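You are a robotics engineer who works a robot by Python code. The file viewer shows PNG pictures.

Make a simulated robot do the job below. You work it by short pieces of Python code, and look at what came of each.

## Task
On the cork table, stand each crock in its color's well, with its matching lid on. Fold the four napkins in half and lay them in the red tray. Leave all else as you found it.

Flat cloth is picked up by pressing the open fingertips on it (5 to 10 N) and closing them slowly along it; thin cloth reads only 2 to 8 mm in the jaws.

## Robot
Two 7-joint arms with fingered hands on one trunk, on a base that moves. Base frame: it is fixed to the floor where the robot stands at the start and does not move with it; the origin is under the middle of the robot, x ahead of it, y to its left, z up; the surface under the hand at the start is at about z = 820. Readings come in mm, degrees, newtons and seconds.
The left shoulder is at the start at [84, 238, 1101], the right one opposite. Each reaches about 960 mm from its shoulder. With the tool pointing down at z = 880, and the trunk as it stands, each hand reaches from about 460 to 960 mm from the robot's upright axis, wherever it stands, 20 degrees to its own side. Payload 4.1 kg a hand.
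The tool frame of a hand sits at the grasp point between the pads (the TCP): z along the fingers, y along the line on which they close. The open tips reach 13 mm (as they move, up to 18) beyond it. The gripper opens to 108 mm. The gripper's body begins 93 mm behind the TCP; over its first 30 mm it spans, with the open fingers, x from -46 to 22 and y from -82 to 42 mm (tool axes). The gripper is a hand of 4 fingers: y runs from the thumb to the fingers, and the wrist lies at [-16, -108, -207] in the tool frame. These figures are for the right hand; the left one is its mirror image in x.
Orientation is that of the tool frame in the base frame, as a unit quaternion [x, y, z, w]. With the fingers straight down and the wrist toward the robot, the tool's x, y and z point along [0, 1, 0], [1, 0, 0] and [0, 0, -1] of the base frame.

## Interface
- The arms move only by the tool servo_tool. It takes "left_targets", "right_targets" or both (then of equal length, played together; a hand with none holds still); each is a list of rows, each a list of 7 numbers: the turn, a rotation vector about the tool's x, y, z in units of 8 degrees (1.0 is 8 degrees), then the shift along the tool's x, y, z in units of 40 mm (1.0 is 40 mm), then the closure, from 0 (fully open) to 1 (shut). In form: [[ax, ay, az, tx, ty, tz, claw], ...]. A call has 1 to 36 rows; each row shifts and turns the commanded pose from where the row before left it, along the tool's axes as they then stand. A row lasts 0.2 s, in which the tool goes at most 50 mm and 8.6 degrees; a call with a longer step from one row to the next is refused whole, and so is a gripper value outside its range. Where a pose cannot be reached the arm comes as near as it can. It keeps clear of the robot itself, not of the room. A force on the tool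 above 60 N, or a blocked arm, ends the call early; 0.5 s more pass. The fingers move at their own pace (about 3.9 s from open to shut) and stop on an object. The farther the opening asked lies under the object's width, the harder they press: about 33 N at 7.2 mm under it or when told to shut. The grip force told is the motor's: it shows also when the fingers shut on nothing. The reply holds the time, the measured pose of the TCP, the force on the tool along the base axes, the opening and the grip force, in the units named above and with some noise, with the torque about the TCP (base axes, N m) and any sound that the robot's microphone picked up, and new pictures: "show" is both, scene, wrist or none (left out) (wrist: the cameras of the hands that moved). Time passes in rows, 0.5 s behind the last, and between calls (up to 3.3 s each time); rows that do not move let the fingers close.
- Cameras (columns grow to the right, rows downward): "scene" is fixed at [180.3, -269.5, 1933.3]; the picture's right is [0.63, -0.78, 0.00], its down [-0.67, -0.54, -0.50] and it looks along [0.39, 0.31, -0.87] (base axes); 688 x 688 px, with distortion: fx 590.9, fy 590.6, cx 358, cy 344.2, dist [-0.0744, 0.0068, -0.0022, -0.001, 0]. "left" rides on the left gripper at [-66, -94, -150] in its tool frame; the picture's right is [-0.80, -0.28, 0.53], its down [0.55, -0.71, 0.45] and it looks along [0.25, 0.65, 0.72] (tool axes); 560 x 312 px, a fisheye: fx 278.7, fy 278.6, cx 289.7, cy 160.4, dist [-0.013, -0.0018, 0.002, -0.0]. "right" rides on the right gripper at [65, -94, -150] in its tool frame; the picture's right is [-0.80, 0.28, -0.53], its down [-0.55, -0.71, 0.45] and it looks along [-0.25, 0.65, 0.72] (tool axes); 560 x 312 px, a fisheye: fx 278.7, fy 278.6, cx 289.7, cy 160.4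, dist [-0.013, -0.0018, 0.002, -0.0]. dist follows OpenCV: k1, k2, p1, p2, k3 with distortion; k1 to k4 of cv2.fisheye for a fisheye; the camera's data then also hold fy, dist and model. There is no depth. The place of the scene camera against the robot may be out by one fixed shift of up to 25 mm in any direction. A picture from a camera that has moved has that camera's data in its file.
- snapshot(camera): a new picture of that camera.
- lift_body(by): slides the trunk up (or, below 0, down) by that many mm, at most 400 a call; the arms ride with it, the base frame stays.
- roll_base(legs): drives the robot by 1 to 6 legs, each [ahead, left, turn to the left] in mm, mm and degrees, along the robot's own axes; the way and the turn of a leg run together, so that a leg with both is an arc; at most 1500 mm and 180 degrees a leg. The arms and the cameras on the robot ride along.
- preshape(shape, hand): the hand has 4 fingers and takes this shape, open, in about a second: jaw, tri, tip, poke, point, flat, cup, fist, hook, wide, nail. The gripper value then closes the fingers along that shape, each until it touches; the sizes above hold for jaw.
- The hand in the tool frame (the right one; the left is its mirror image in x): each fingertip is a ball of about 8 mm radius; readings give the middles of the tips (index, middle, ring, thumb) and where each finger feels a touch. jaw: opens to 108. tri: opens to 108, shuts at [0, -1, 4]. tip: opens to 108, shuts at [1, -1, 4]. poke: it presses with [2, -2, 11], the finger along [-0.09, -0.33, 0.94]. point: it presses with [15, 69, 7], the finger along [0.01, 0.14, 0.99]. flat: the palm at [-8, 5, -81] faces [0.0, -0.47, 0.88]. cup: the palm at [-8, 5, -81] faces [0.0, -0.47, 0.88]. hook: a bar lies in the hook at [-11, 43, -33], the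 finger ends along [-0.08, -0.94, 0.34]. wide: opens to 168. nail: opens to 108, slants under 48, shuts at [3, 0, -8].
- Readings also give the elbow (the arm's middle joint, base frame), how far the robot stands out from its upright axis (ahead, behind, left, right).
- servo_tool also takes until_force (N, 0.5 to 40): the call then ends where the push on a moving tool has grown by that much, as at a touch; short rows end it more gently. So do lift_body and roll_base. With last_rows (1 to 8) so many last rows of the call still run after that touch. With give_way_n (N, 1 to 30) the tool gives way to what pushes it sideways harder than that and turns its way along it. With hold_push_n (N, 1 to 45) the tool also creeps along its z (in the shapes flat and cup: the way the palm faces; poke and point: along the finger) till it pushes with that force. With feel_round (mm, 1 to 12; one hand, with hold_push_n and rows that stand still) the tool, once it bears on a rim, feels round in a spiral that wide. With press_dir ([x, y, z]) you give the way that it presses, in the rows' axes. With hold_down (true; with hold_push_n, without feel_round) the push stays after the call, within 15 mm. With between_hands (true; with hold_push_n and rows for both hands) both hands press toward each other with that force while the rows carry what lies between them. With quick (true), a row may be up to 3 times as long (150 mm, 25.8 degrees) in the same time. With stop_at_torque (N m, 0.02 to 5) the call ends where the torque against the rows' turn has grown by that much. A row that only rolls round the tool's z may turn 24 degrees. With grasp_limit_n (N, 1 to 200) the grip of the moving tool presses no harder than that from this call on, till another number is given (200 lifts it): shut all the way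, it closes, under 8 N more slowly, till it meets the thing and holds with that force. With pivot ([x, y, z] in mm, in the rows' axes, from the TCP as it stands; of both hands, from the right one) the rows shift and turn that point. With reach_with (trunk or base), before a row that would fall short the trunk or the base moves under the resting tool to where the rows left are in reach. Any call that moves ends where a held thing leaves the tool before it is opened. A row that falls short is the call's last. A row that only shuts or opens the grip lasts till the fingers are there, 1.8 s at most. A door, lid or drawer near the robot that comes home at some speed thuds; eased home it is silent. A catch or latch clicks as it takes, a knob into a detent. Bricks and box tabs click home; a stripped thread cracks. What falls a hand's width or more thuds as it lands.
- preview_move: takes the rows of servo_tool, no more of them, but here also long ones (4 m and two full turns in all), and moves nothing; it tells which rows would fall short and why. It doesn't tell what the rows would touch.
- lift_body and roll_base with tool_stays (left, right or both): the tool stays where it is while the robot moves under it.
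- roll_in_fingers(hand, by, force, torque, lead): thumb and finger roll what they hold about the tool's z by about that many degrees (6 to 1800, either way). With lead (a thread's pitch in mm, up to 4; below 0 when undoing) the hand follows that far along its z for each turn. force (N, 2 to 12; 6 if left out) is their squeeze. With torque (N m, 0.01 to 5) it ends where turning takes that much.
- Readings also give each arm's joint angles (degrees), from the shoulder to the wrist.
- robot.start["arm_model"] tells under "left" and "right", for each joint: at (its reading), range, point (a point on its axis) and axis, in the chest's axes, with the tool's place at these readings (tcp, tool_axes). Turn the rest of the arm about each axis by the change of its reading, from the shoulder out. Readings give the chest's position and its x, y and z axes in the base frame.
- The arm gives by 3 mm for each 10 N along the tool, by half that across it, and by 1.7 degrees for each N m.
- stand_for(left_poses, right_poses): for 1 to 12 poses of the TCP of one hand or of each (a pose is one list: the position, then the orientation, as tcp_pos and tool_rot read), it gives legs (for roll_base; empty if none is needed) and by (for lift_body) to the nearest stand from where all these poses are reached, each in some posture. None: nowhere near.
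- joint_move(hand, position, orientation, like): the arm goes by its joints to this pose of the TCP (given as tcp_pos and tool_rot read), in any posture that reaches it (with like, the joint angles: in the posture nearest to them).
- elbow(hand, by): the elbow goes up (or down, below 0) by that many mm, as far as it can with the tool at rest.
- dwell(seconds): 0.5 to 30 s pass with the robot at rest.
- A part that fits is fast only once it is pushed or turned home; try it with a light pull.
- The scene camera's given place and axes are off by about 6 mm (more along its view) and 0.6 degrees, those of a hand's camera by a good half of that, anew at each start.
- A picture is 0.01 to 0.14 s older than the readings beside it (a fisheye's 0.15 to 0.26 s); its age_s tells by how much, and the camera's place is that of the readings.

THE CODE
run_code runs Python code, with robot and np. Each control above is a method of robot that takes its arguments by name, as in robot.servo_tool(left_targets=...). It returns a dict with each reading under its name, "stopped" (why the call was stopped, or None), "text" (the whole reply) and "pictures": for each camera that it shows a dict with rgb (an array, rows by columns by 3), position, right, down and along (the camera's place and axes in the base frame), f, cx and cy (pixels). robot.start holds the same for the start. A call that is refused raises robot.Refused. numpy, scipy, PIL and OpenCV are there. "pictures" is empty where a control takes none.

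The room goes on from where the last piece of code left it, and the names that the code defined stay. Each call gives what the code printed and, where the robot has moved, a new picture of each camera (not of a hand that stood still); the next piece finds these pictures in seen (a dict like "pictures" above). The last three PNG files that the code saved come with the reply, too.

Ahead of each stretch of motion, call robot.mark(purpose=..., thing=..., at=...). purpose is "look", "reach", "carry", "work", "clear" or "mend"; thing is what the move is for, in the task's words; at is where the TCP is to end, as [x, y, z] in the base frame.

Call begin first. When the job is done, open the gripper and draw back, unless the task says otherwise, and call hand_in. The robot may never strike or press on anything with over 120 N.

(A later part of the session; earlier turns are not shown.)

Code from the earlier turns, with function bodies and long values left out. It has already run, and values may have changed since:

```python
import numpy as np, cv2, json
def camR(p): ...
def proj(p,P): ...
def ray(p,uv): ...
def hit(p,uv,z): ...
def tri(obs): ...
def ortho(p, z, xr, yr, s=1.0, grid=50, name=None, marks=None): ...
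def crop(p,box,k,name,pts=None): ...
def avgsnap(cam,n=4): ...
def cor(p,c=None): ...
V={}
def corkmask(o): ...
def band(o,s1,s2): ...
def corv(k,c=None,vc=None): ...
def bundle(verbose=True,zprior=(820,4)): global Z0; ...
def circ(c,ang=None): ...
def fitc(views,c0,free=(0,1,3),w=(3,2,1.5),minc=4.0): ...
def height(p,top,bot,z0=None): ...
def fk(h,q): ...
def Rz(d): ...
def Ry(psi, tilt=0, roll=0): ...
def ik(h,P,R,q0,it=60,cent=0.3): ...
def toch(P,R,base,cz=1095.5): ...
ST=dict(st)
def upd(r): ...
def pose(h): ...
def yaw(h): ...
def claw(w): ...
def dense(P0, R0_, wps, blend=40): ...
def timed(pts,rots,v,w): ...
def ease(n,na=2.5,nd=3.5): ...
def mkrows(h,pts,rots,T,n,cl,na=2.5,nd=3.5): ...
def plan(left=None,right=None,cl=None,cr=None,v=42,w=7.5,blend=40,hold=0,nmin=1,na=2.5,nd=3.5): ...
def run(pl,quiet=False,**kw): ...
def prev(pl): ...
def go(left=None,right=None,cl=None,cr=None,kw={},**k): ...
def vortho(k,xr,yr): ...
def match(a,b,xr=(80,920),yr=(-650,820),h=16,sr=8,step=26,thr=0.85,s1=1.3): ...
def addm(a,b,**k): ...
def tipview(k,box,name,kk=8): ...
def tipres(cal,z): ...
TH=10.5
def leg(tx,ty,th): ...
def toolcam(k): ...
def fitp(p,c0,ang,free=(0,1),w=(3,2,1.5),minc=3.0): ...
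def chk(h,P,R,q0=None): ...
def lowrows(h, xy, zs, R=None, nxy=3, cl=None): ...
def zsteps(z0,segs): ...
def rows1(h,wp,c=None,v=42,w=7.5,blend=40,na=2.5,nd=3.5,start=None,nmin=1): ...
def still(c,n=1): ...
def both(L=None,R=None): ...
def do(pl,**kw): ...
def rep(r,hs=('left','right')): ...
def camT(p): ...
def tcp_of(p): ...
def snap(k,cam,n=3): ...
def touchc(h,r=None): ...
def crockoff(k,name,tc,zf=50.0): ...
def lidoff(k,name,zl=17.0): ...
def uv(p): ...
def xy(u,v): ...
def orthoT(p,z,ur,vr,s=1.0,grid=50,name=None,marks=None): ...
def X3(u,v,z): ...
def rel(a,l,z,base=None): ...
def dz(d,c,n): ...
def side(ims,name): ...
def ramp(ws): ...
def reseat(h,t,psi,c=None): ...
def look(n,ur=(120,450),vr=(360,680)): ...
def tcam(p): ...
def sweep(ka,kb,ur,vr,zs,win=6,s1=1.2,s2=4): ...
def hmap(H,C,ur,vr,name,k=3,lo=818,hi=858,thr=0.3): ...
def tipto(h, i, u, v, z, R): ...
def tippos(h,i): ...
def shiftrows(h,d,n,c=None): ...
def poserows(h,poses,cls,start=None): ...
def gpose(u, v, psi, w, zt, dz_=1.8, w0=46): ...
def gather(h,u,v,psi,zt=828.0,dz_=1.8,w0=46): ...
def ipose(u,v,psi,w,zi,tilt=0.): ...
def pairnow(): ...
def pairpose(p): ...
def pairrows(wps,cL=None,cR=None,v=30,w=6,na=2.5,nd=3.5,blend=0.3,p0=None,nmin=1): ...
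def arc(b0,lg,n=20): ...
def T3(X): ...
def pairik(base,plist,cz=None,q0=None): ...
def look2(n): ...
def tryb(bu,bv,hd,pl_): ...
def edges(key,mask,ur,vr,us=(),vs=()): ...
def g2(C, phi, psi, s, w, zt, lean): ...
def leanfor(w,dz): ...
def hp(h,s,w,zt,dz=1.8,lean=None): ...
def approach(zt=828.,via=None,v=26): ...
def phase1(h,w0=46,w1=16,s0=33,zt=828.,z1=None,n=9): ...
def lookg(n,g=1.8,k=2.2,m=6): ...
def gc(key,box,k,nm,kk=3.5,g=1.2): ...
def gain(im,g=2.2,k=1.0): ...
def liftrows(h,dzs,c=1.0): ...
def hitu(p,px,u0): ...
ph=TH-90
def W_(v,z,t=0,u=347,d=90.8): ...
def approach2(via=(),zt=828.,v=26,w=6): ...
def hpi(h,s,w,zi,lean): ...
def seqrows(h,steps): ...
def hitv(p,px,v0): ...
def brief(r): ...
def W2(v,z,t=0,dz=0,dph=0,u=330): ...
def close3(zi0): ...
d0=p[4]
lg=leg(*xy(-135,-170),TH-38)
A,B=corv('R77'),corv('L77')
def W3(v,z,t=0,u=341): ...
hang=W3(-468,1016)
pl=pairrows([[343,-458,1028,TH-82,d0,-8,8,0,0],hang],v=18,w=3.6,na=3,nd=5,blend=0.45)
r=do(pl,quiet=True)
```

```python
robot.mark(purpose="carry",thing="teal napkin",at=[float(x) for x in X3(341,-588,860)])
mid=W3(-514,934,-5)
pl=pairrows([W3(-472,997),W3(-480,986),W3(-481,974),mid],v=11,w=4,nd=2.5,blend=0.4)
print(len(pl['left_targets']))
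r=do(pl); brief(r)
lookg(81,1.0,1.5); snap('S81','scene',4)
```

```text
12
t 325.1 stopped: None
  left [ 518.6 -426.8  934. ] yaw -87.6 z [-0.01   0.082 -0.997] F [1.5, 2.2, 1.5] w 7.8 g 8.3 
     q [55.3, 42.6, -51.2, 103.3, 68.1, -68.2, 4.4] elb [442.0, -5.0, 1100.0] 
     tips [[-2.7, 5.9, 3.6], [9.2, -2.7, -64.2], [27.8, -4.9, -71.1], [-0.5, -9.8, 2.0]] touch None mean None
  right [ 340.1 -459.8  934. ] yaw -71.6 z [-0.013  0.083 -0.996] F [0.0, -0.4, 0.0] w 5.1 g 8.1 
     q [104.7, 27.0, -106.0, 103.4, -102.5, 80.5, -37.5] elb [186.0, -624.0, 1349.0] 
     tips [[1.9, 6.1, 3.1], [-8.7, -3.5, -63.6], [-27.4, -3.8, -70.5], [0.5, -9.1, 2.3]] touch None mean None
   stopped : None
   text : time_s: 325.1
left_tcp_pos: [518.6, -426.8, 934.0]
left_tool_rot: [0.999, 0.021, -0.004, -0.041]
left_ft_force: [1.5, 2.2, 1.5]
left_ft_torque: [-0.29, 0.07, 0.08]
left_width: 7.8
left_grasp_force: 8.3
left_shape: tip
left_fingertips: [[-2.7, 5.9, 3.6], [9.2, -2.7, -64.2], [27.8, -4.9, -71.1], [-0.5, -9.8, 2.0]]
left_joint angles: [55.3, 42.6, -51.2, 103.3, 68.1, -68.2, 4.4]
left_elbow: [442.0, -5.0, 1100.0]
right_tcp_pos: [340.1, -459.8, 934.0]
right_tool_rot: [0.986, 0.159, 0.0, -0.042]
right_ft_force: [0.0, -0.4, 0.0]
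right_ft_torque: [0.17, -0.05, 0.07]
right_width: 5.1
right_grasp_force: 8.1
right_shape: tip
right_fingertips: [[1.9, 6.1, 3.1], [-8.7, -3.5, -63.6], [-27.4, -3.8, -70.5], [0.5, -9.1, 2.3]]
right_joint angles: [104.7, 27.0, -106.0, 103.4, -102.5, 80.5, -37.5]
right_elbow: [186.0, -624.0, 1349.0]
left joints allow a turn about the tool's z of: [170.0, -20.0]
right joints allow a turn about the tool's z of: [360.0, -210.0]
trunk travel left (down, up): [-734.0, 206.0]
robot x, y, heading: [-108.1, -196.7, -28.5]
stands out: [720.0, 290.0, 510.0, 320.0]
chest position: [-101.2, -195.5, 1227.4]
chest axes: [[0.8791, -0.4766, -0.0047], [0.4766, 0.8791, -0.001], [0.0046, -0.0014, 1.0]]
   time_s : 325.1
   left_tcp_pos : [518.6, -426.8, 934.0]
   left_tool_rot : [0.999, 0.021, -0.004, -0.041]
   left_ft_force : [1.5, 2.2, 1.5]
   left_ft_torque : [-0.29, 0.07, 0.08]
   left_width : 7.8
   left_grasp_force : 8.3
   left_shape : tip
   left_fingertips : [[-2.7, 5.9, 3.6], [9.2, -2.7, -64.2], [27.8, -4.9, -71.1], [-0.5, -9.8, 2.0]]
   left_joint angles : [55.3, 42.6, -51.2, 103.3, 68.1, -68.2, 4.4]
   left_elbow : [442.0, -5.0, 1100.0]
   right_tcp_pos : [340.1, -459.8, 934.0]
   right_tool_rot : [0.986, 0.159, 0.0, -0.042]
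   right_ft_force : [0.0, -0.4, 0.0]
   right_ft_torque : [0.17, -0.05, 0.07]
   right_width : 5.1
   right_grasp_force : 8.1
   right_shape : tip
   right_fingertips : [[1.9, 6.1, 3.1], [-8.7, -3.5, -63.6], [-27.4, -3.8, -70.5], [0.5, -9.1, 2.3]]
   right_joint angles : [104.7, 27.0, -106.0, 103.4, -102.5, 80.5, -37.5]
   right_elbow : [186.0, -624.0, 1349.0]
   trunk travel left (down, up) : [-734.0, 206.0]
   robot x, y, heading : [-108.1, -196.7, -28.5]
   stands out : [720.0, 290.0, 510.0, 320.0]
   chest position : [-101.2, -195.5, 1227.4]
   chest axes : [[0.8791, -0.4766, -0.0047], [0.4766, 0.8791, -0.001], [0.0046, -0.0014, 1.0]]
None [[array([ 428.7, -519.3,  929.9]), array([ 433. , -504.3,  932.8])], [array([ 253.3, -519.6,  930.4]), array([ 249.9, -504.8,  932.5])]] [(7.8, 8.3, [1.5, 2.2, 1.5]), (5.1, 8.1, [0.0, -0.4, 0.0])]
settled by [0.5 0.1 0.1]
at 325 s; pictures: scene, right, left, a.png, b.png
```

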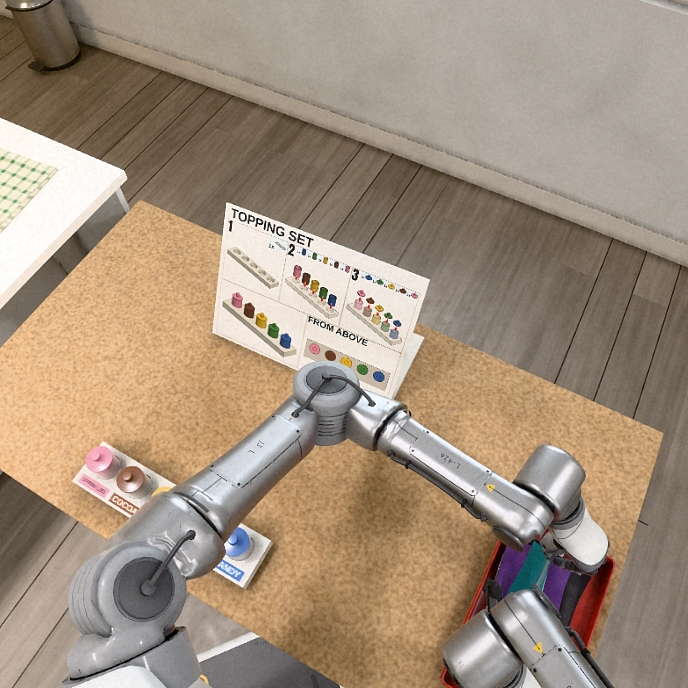

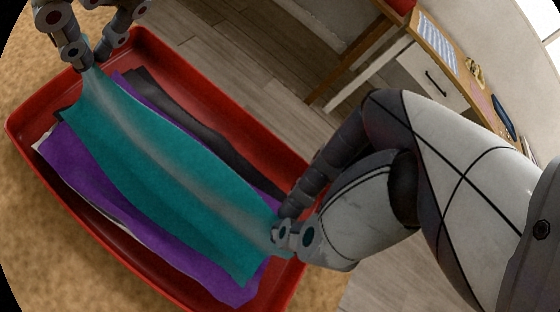

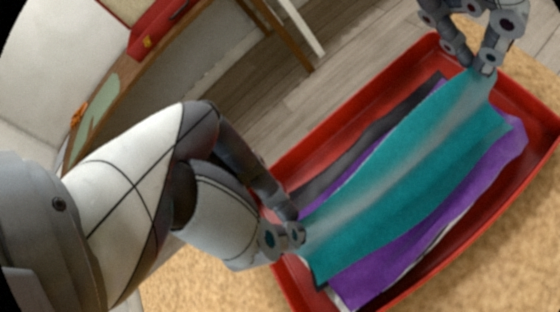

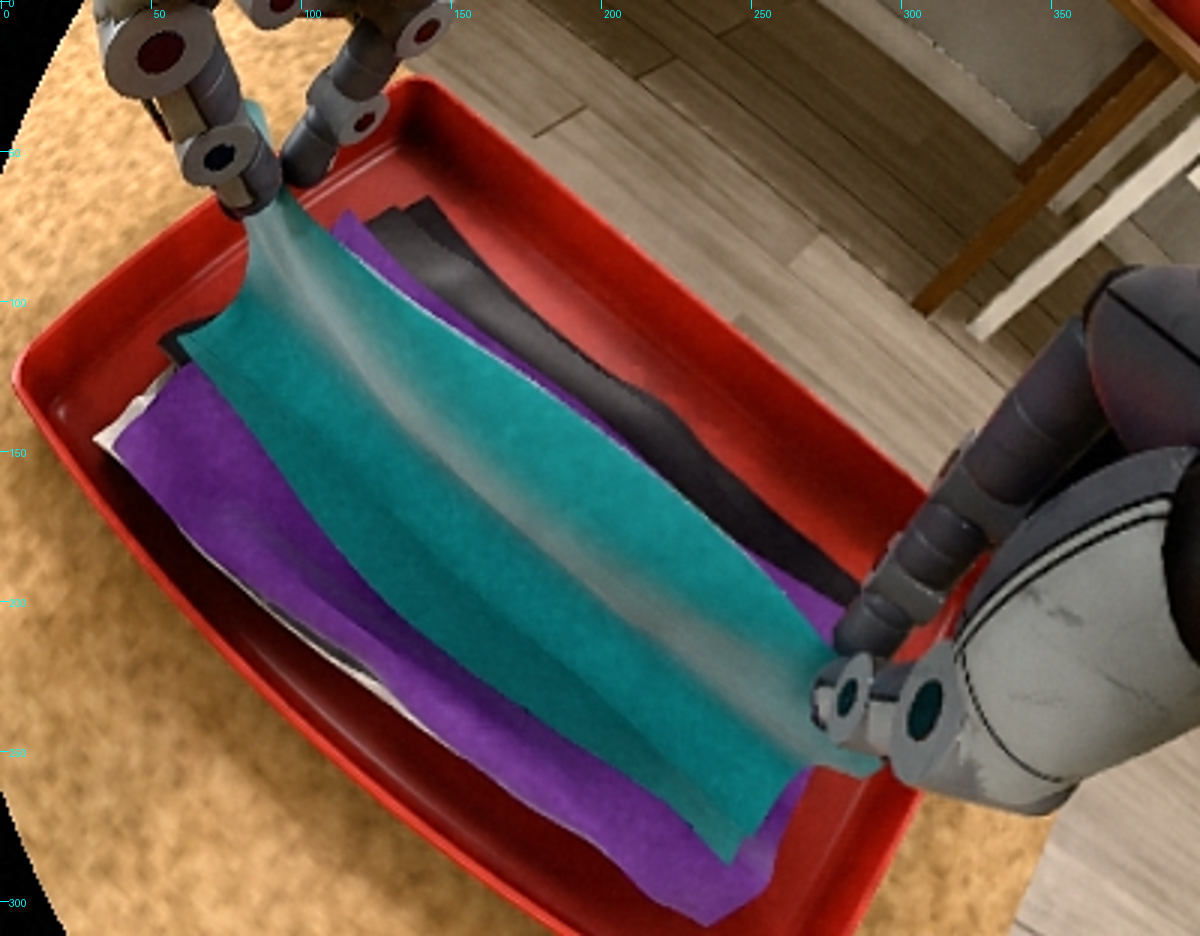

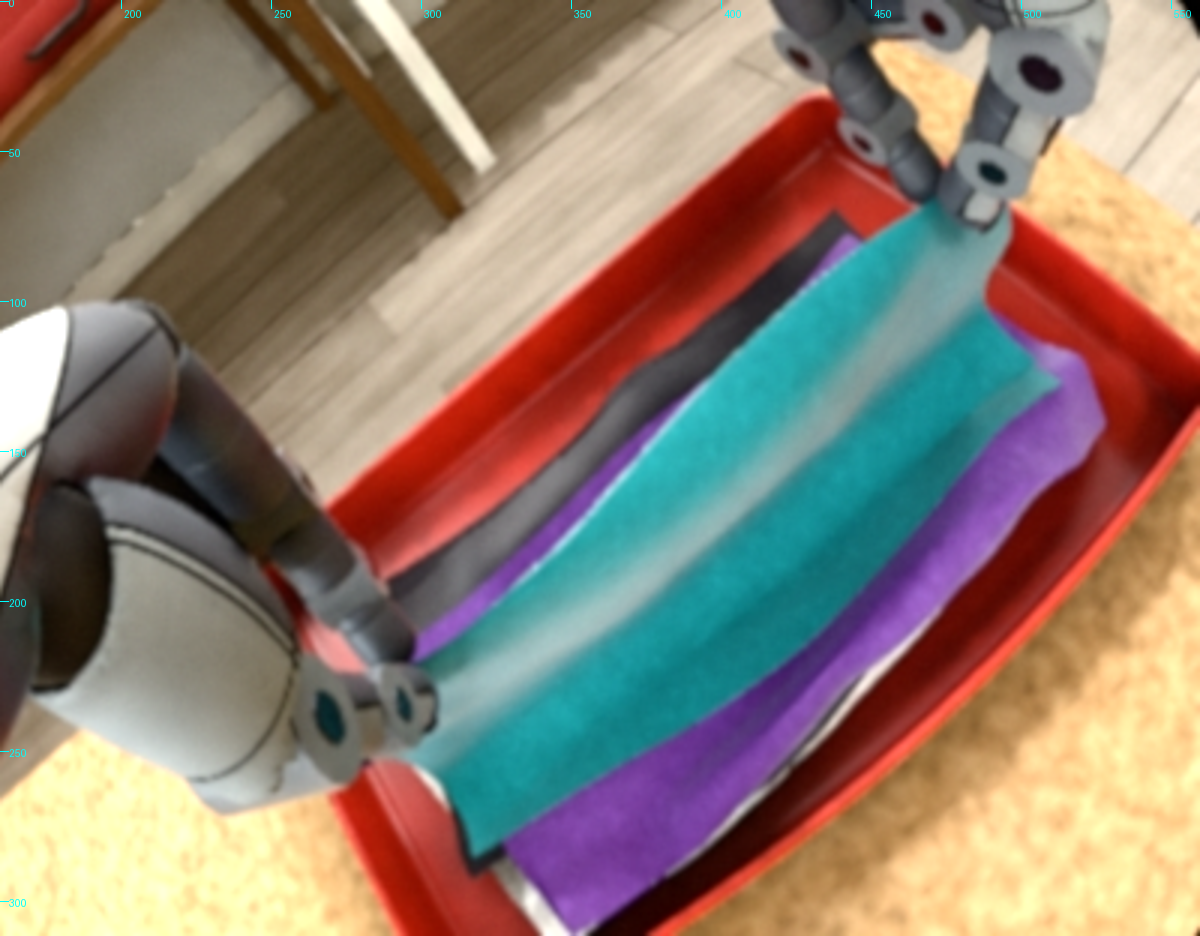

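```python
def A(x,y): return (x/3,y/3)
def B(x,y): return (160+x/3,y/3)
for nm,a,b in (('farL top',A(177,336),B(475,857)),('near bottom',A(731,864),B(1061,383)),('near top',A(752,838),B(1030,358)),('purple near',A(708,925),B(1105,425)),('purple far',A(112,447),B(575,933))):
    try:
        res=tri([('R81',a),('L81',b)])
    except Exception as e:
        print(e); break
    print(nm,res)
```

```text
string indices must be integers, not 'str'
at 325 s; pictures: none, as the robot has not moved
```

```python
for nm,a,b in (('farL top',A(177,336),B(475,857)),('near bottom',A(731,864),B(1061,383)),('near top',A(752,838),B(1030,358)),('purple near',A(708,925),B(1105,425)),('purple far',A(112,447),B(575,933))):
    X,res=tri([(V['R81'],a),(V['L81'],b)])
    print(nm,np.round(uv(X),0),X[2].round(0),res)
for nm,k,pts in (('edge R','R81',[A(330,545),A(400,615),A(520,705),A(640,785)]),('top edge R','R81',[A(400,545),A(520,640),A(640,740)])):
    print(nm,[np.round(uv(hit(V[k],p,855)),0) for p in pts])
gc('R81',(40,80,280,312),4,'a.png',1.6,1.0); gc('L81',(290,80,540,312),4,'b.png',1.3,1.0)
```

```text
farL top [ 480. -488.] 831.0 [array([ 1.2, -1.4]), array([1.2, 1.5])]
near bottom [ 211. -483.] 807.0 [array([ 0.8, -1.4]), array([1.1, 1.1])]
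near top [ 207. -499.] 798.0 [array([ 1.5, -2.6]), array([2.1, 1.9])]
purple near [ 201. -461.] 789.0 [array([ 0.8, -1.5]), array([1.2, 1.1])]
purple far [ 464. -446.] 831.0 [array([ 1.9, -2.4]), array([2. , 2.6])]
edge R [array([ 374., -471.]), array([ 345., -470.]), array([ 303., -473.]), array([ 262., -476.])]
top edge R [array([ 358., -485.]), array([ 314., -488.]), array([ 269., -487.])]
at 325 s; pictures: a.png, b.png
```

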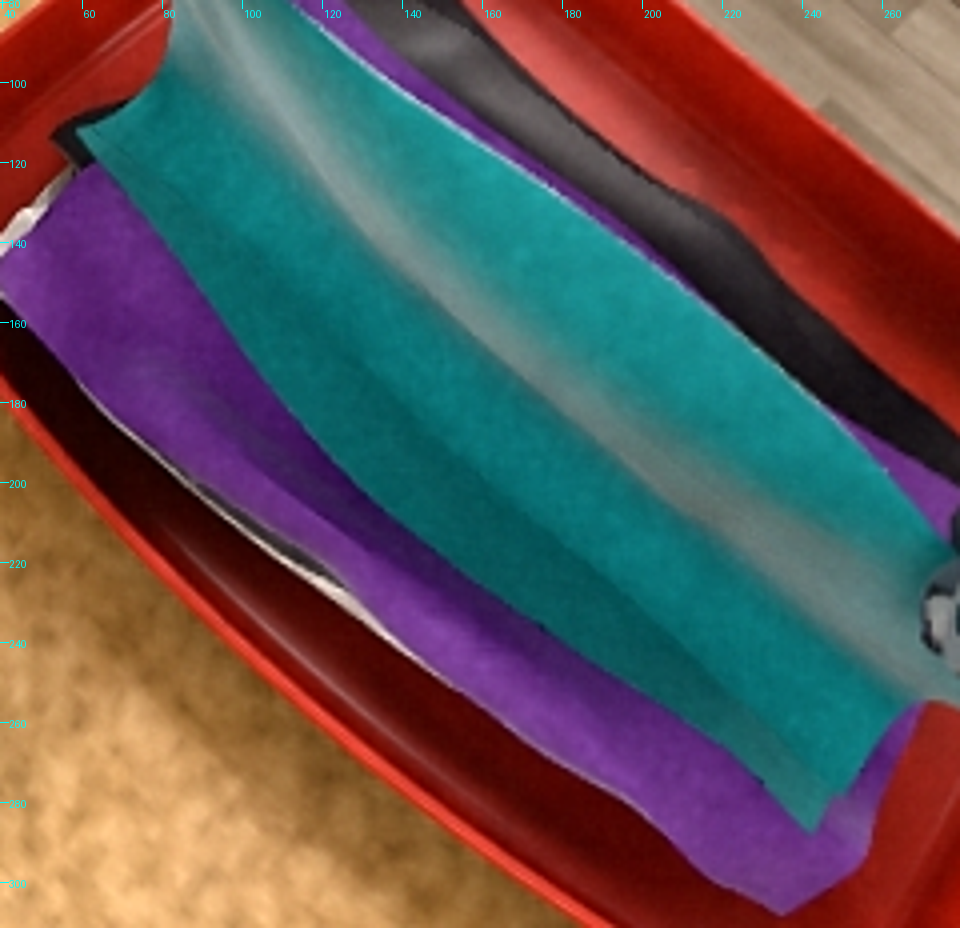

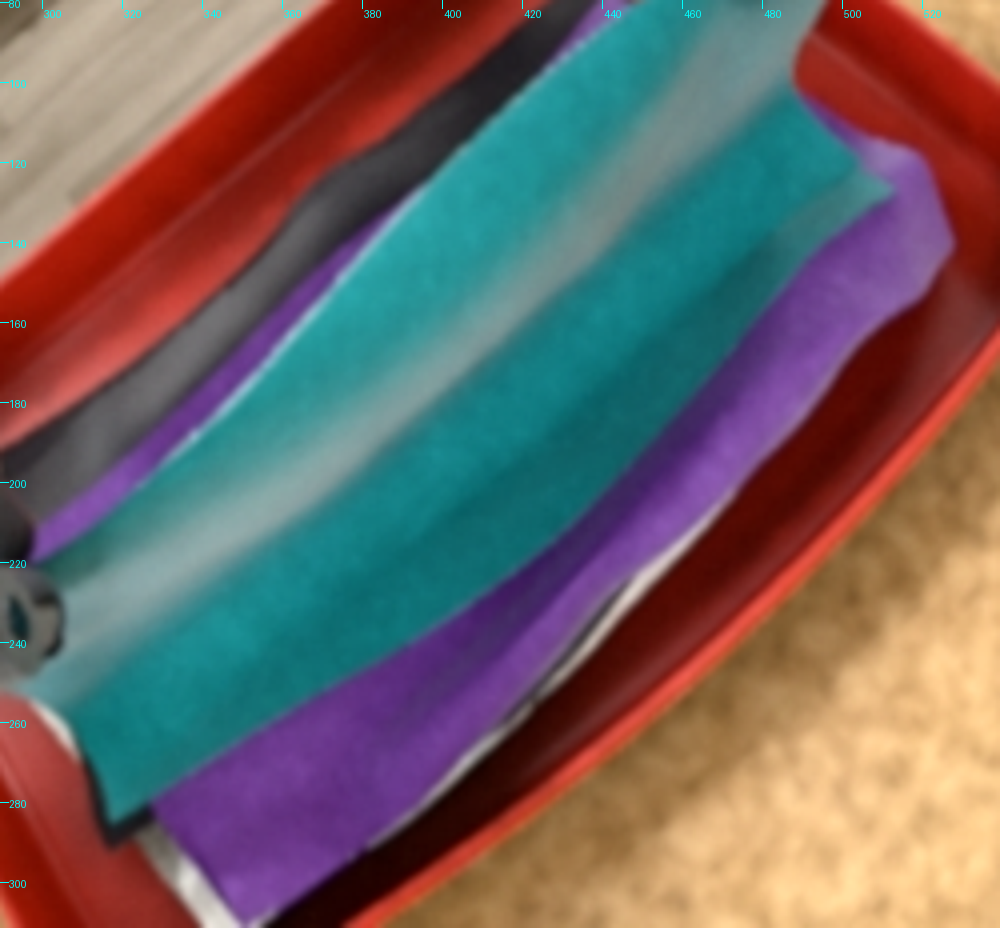

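```python
cR,cL=corv('R81'),corv('L81')
for nm,a,b in (('farL top',A(177,336),B(475,857)),('near bottom',A(731,864),B(1061,383)),('near top',A(752,838),B(1030,358)),('purple near',A(708,925),B(1105,425)),('purple far',A(112,447),B(575,933))):
    X,res=tri([(cR,a),(cL,b)])
    print(nm,np.round(uv(X),0),X[2].round(0),res)
for nm,pts in (('edge R',[A(330,545),A(400,615),A(520,705),A(640,785)]),('top edge R',[A(400,545),A(520,640),A(640,740)])):
    print(nm,[np.round(uv(hit(cR,p,855)),0) for p in pts])
side([gain(orthoT(corv(k),850,(170,520),(-650,-410),2.2),1.0,1.5) for k in ('R81','L81')],'c.png')
```

```text
farL top [ 473. -487.] 839.0 [array([-0.4,  0.4]), array([-0.3, -0.4])]
near bottom [ 225. -476.] 840.0 [array([-0.1,  0.2]), array([-0.1, -0.1])]
near top [ 221. -491.] 832.0 [array([ 0.7, -1.3]), array([1. , 0.9])]
purple near [ 216. -457.] 824.0 [array([-0.1,  0.2]), array([-0.2, -0.2])]
purple far [ 456. -446.] 842.0 [array([ 0.1, -0.2]), array([0.1, 0.2])]
edge R [array([ 374., -474.]), array([ 346., -473.]), array([ 304., -475.]), array([ 264., -478.])]
top edge R [array([ 359., -488.]), array([ 315., -490.]), array([ 271., -489.])]
at 325 s; pictures: c.png
```

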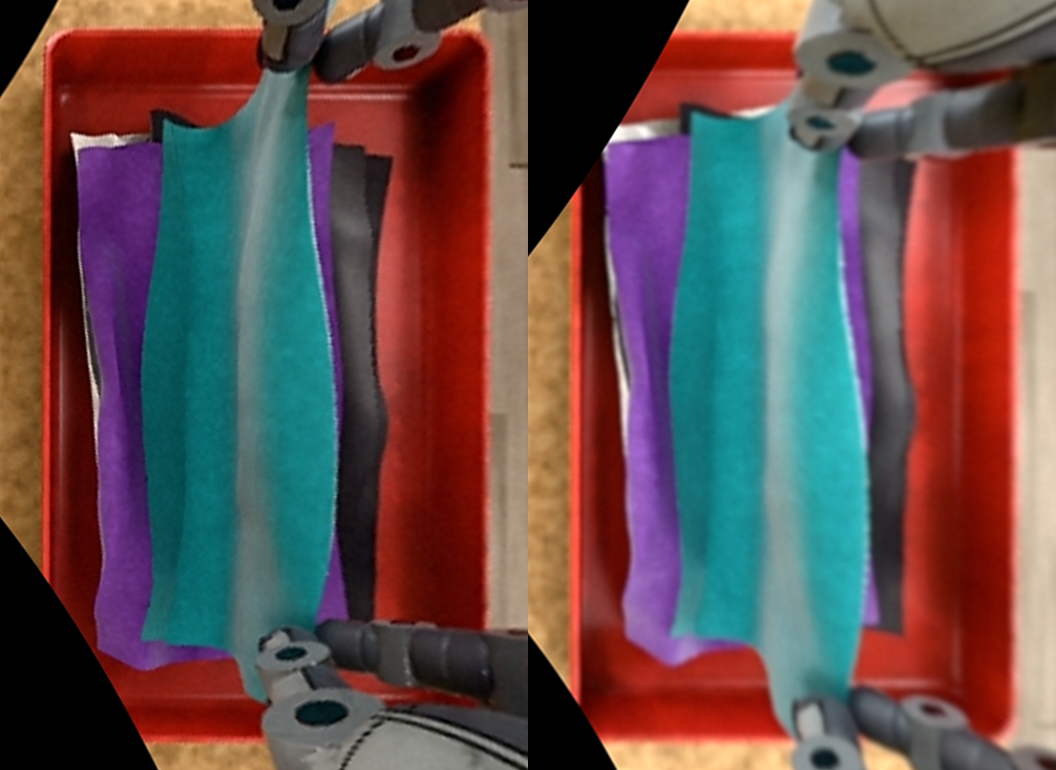

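```python
p0=pairnow(); p0[7]=-5
pl=pairrows([W3(-554,886,-11),W3(-587,856,-14)],v=11,w=4,nd=3,blend=0.4,p0=p0)
print(len(pl['left_targets']))
r=do(pl)
lookg(82,1.0,1.5)
side([gain(orthoT(corv(k),845,(170,520),(-650,-410),2.2),1.0,1.5) for k in ('R82','L82')],'c.png')
```

```text
13
t 328.3 stopped: None
  left [ 530.7 -499.2  856.3] yaw -87.4 z [-0.039  0.231 -0.972] F [-0.7, 0.1, 1.5] w 7.8 g 8.0 
     q [61.4, 27.0, -58.7, 78.4, 67.3, -68.6, -1.4] elb [427.0, -116.0, 1089.0] 
     tips [[-2.7, 5.9, 3.6], [9.2, -2.7, -64.2], [27.8, -4.9, -71.1], [-0.5, -9.8, 2.0]] touch None mean None
  right [ 352.3 -532.2  856.2] yaw -71.3 z [-0.045  0.24  -0.97 ] F [-0.6, 0.6, -0.1] w 5.5 g 7.9 
     q [94.5, 35.3, -109.7, 96.4, -106.4, 66.2, -49.5] elb [152.0, -691.0, 1294.0] 
     tips [[1.9, 6.1, 3.1], [-8.7, -3.5, -63.6], [-27.4, -3.8, -70.5], [0.5, -9.1, 2.3]] touch None mean None
   stopped : None
   text : time_s: 328.3
left_tcp_pos: [530.7, -499.2, 856.3]
left_tool_rot: [0.993, 0.024, -0.017, -0.117]
left_ft_force: [-0.7, 0.1, 1.5]
left_ft_torque: [0.03, -0.04, 0.16]
left_width: 7.8
left_grasp_force: 8.0
left_shape: tip
left_fingertips: [[-2.7, 5.9, 3.6], [9.2, -2.7, -64.2], [27.8, -4.9, -71.1], [-0.5, -9.8, 2.0]]
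left_joint angles: [61.4, 27.0, -58.7, 78.4, 67.3, -68.6, -1.4]
left_elbow: [427.0, -116.0, 1089.0]
right_tcp_pos: [352.3, -532.2, 856.2]
right_tool_rot: [0.98, 0.159, -0.003, -0.123]
right_ft_force: [-0.6, 0.6, -0.1]
right_ft_torque: [0.1, -0.17, -0.02]
right_width: 5.5
right_grasp_force: 7.9
right_shape: tip
right_fingertips: [[1.9, 6.1, 3.1], [-8.7, -3.5, -63.6], [-27.4, -3.8, -70.5], [0.5, -9.1, 2.3]]
right_joint angles: [94.5, 35.3, -109.7, 96.4, -106.4, 66.2, -49.5]
right_elbow: [152.0, -691.0, 1294.0]
left joints allow a turn about the tool's z of: [40.0, -20.0]
right joints allow a turn about the tool's z of: [60.0, -200.0]
trunk travel left (down, up): [-734.0, 206.0]
robot x, y, heading: [-108.1, -196.7, -28.5]
stands out: [780.0, 290.0, 400.0, 390.0]
chest position: [-101.4, -196.6, 1227.2]
chest axes: [[0.8791, -0.4766, -0.005], [0.4766, 0.8791, -0.0001], [0.0044, -0.0023, 1.0]]
   time_s : 328.3
   left_tcp_pos : [530.7, -499.2, 856.3]
   left_tool_rot : [0.993, 0.024, -0.017, -0.117]
   left_ft_force : [-0.7, 0.1, 1.5]
   left_ft_torque : [0.03, -0.04, 0.16]
   left_width : 7.8
   left_grasp_force : 8.0
   left_shape : tip
   left_fingertips : [[-2.7, 5.9, 3.6], [9.2, -2.7, -64.2], [27.8, -4.9, -71.1], [-0.5, -9.8, 2.0]]
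   left_joint angles : [61.4, 27.0, -58.7, 78.4, 67.3, -68.6, -1.4]
   left_elbow : [427.0, -116.0, 1089.0]
   right_tcp_pos : [352.3, -532.2, 856.2]
   right_tool_rot : [0.98, 0.159, -0.003, -0.123]
   right_ft_force : [-0.6, 0.6, -0.1]
   right_ft_torque : [0.1, -0.17, -0.02]
   right_width : 5.5
   right_grasp_force : 7.9
   right_shape : tip
   right_fingertips : [[1.9, 6.1, 3.1], [-8.7, -3.5, -63.6], [-27.4, -3.8, -70.5], [0.5, -9.1, 2.3]]
   right_joint angles : [94.5, 35.3, -109.7, 96.4, -106.4, 66.2, -49.5]
   right_elbow : [152.0, -691.0, 1294.0]
   trunk travel left (down, up) : [-734.0, 206.0]
   robot x, y, heading : [-108.1, -196.7, -28.5]
   stands out : [780.0, 290.0, 400.0, 390.0]
   chest position : [-101.4, -196.6, 1227.2]
   chest axes : [[0.8791, -0.4766, -0.005], [0.4766, 0.8791, -0.0001], [0.0044, -0.0023, 1.0]]
settled by [0.6 0.3 0.1]
at 328 s; pictures: scene, right, left, a.png, b.png, c.png
```

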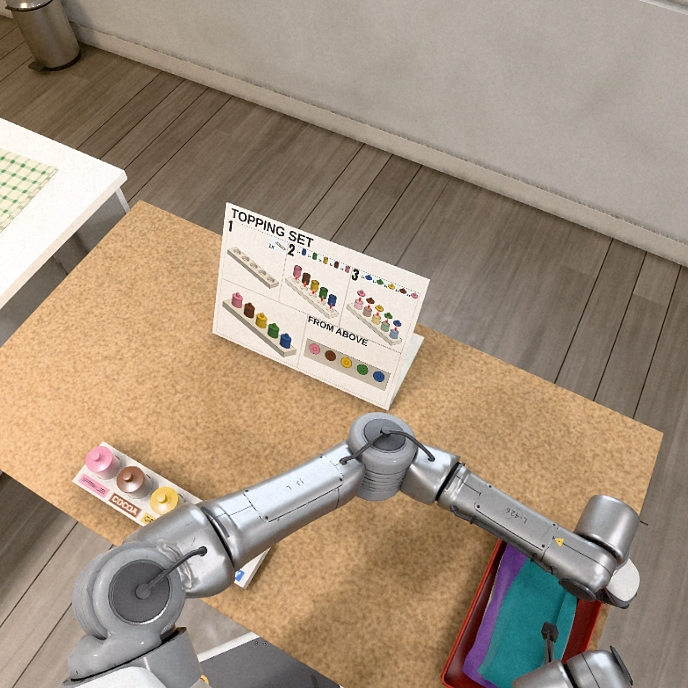

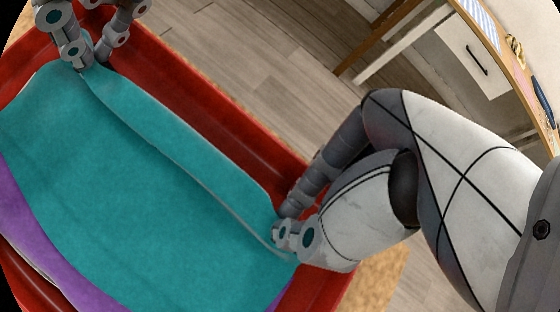

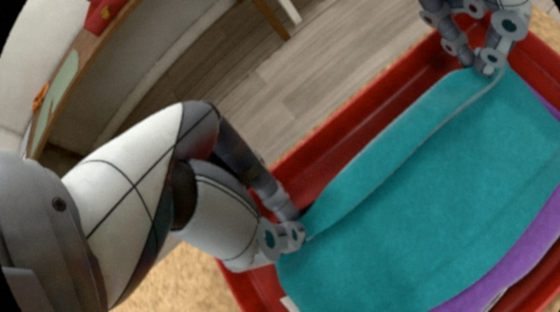

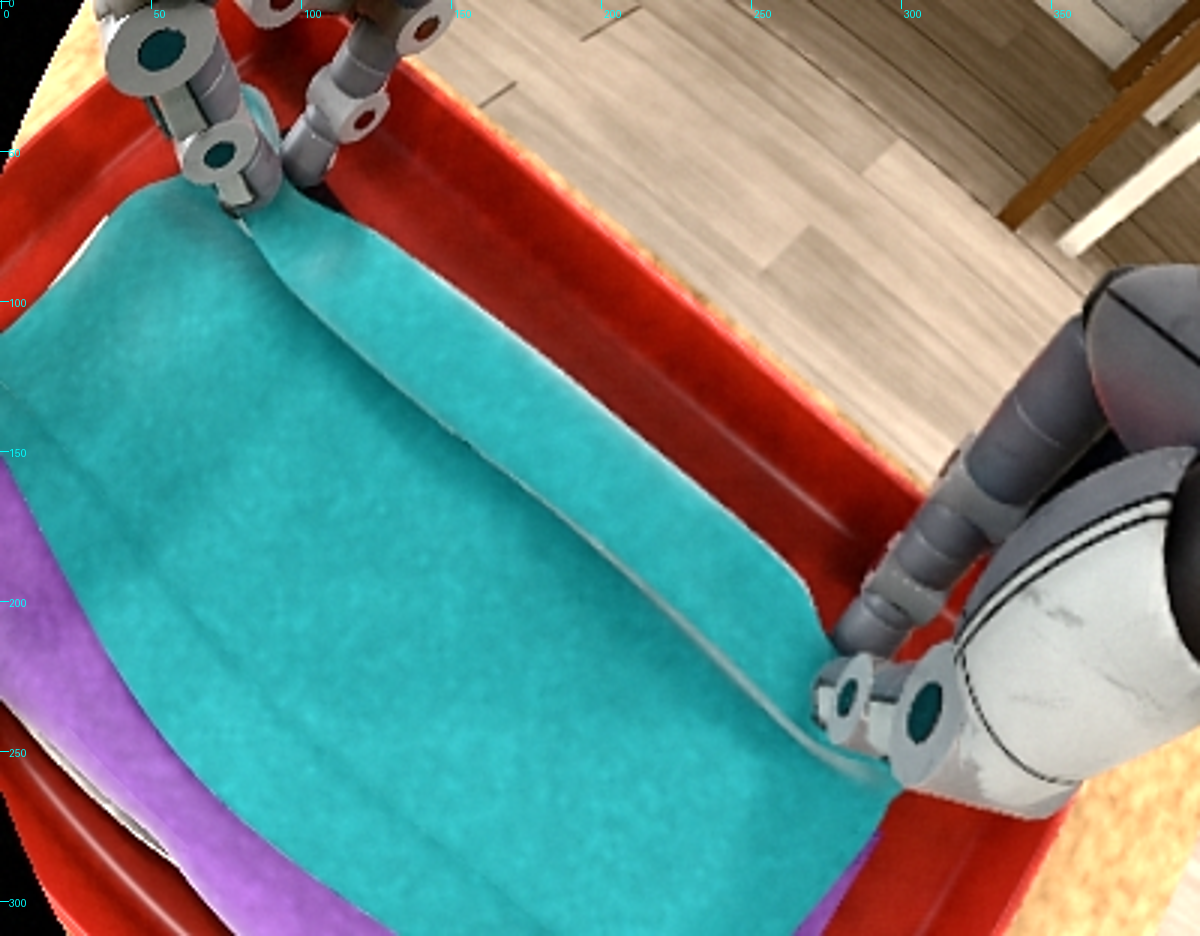

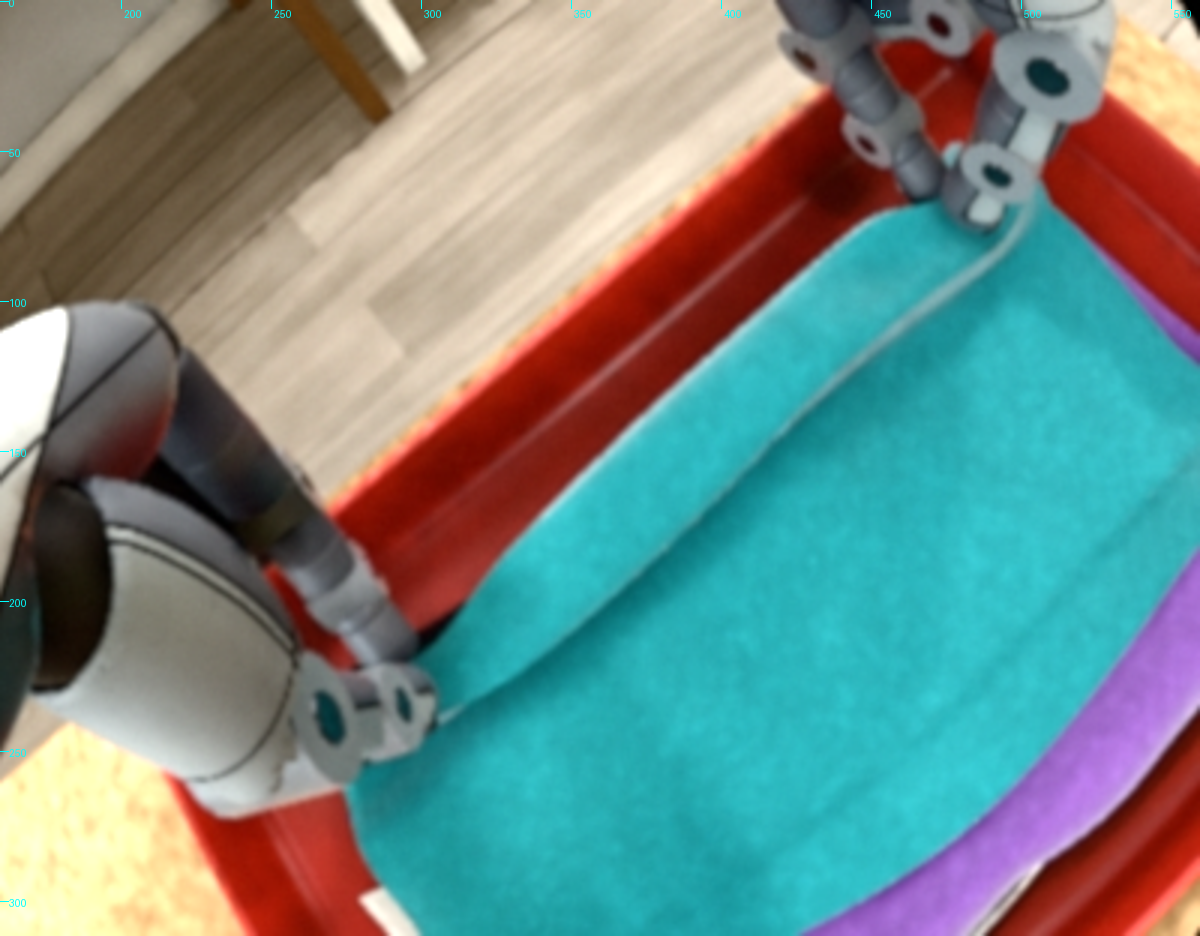

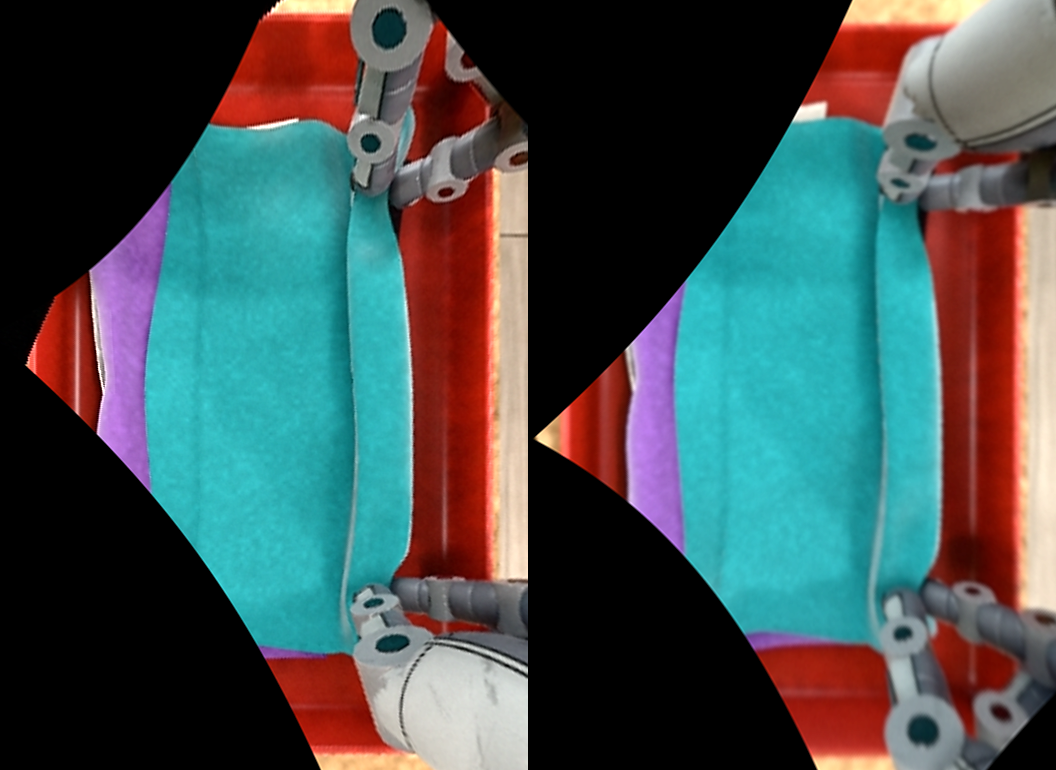

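```python
snap('S82','scene',8)
gc('S82',(440,520,620,688),6,'a.png',1.8,1.0)
```

```text
at 328 s; pictures: a.png
```

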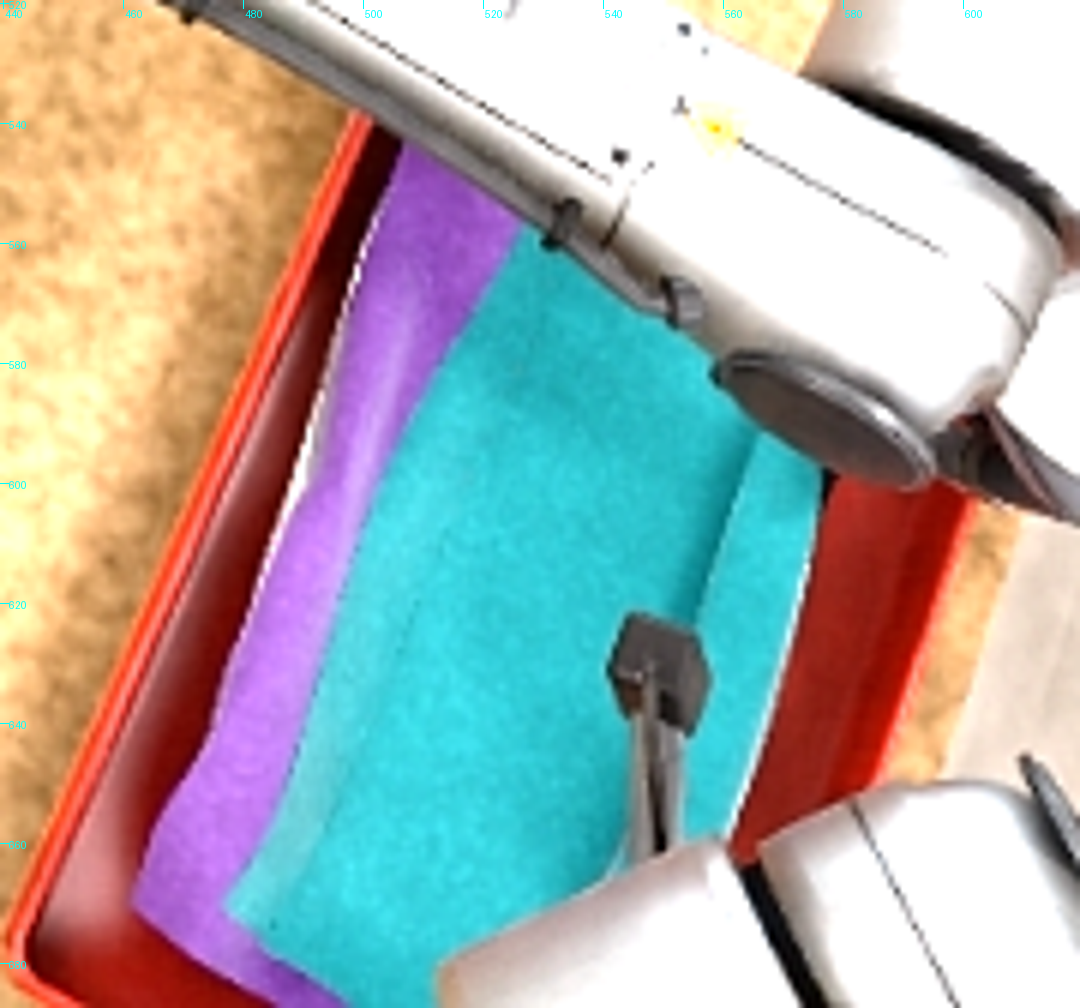

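```python
robot.mark(purpose="carry",thing="teal napkin",at=[float(x) for x in X3(341,-599,857)])
p0=pairnow(); p0[7]=-14
pl=pairrows([W3(-599,857,-14)],v=6,w=4,na=1.5,nd=2,p0=p0)
print(len(pl['left_targets']))
r=do(pl,quiet=True,until_force=6)
print(r['stopped'],pairnow(),r['left_ft_force'],r['right_ft_force'])
lookg(83,1.0,1.5)
side([gain(orthoT(corv(k),845,(170,520),(-650,-410),2.2),1.0,1.5) for k in ('R83','L83')],'c.png')
```

```text
4
None [ 340.70908832 -599.4776077   856.6         -79.38618507   90.39659839   -8.52390541    7.59988114    0.           -0.2       ] [-0.8, 1.9, 1.1] [0.8, 0.1, -0.2]
settled by [0.6 0.2 0.1]
at 330 s; pictures: scene, right, left, a.png, b.png, c.png
```

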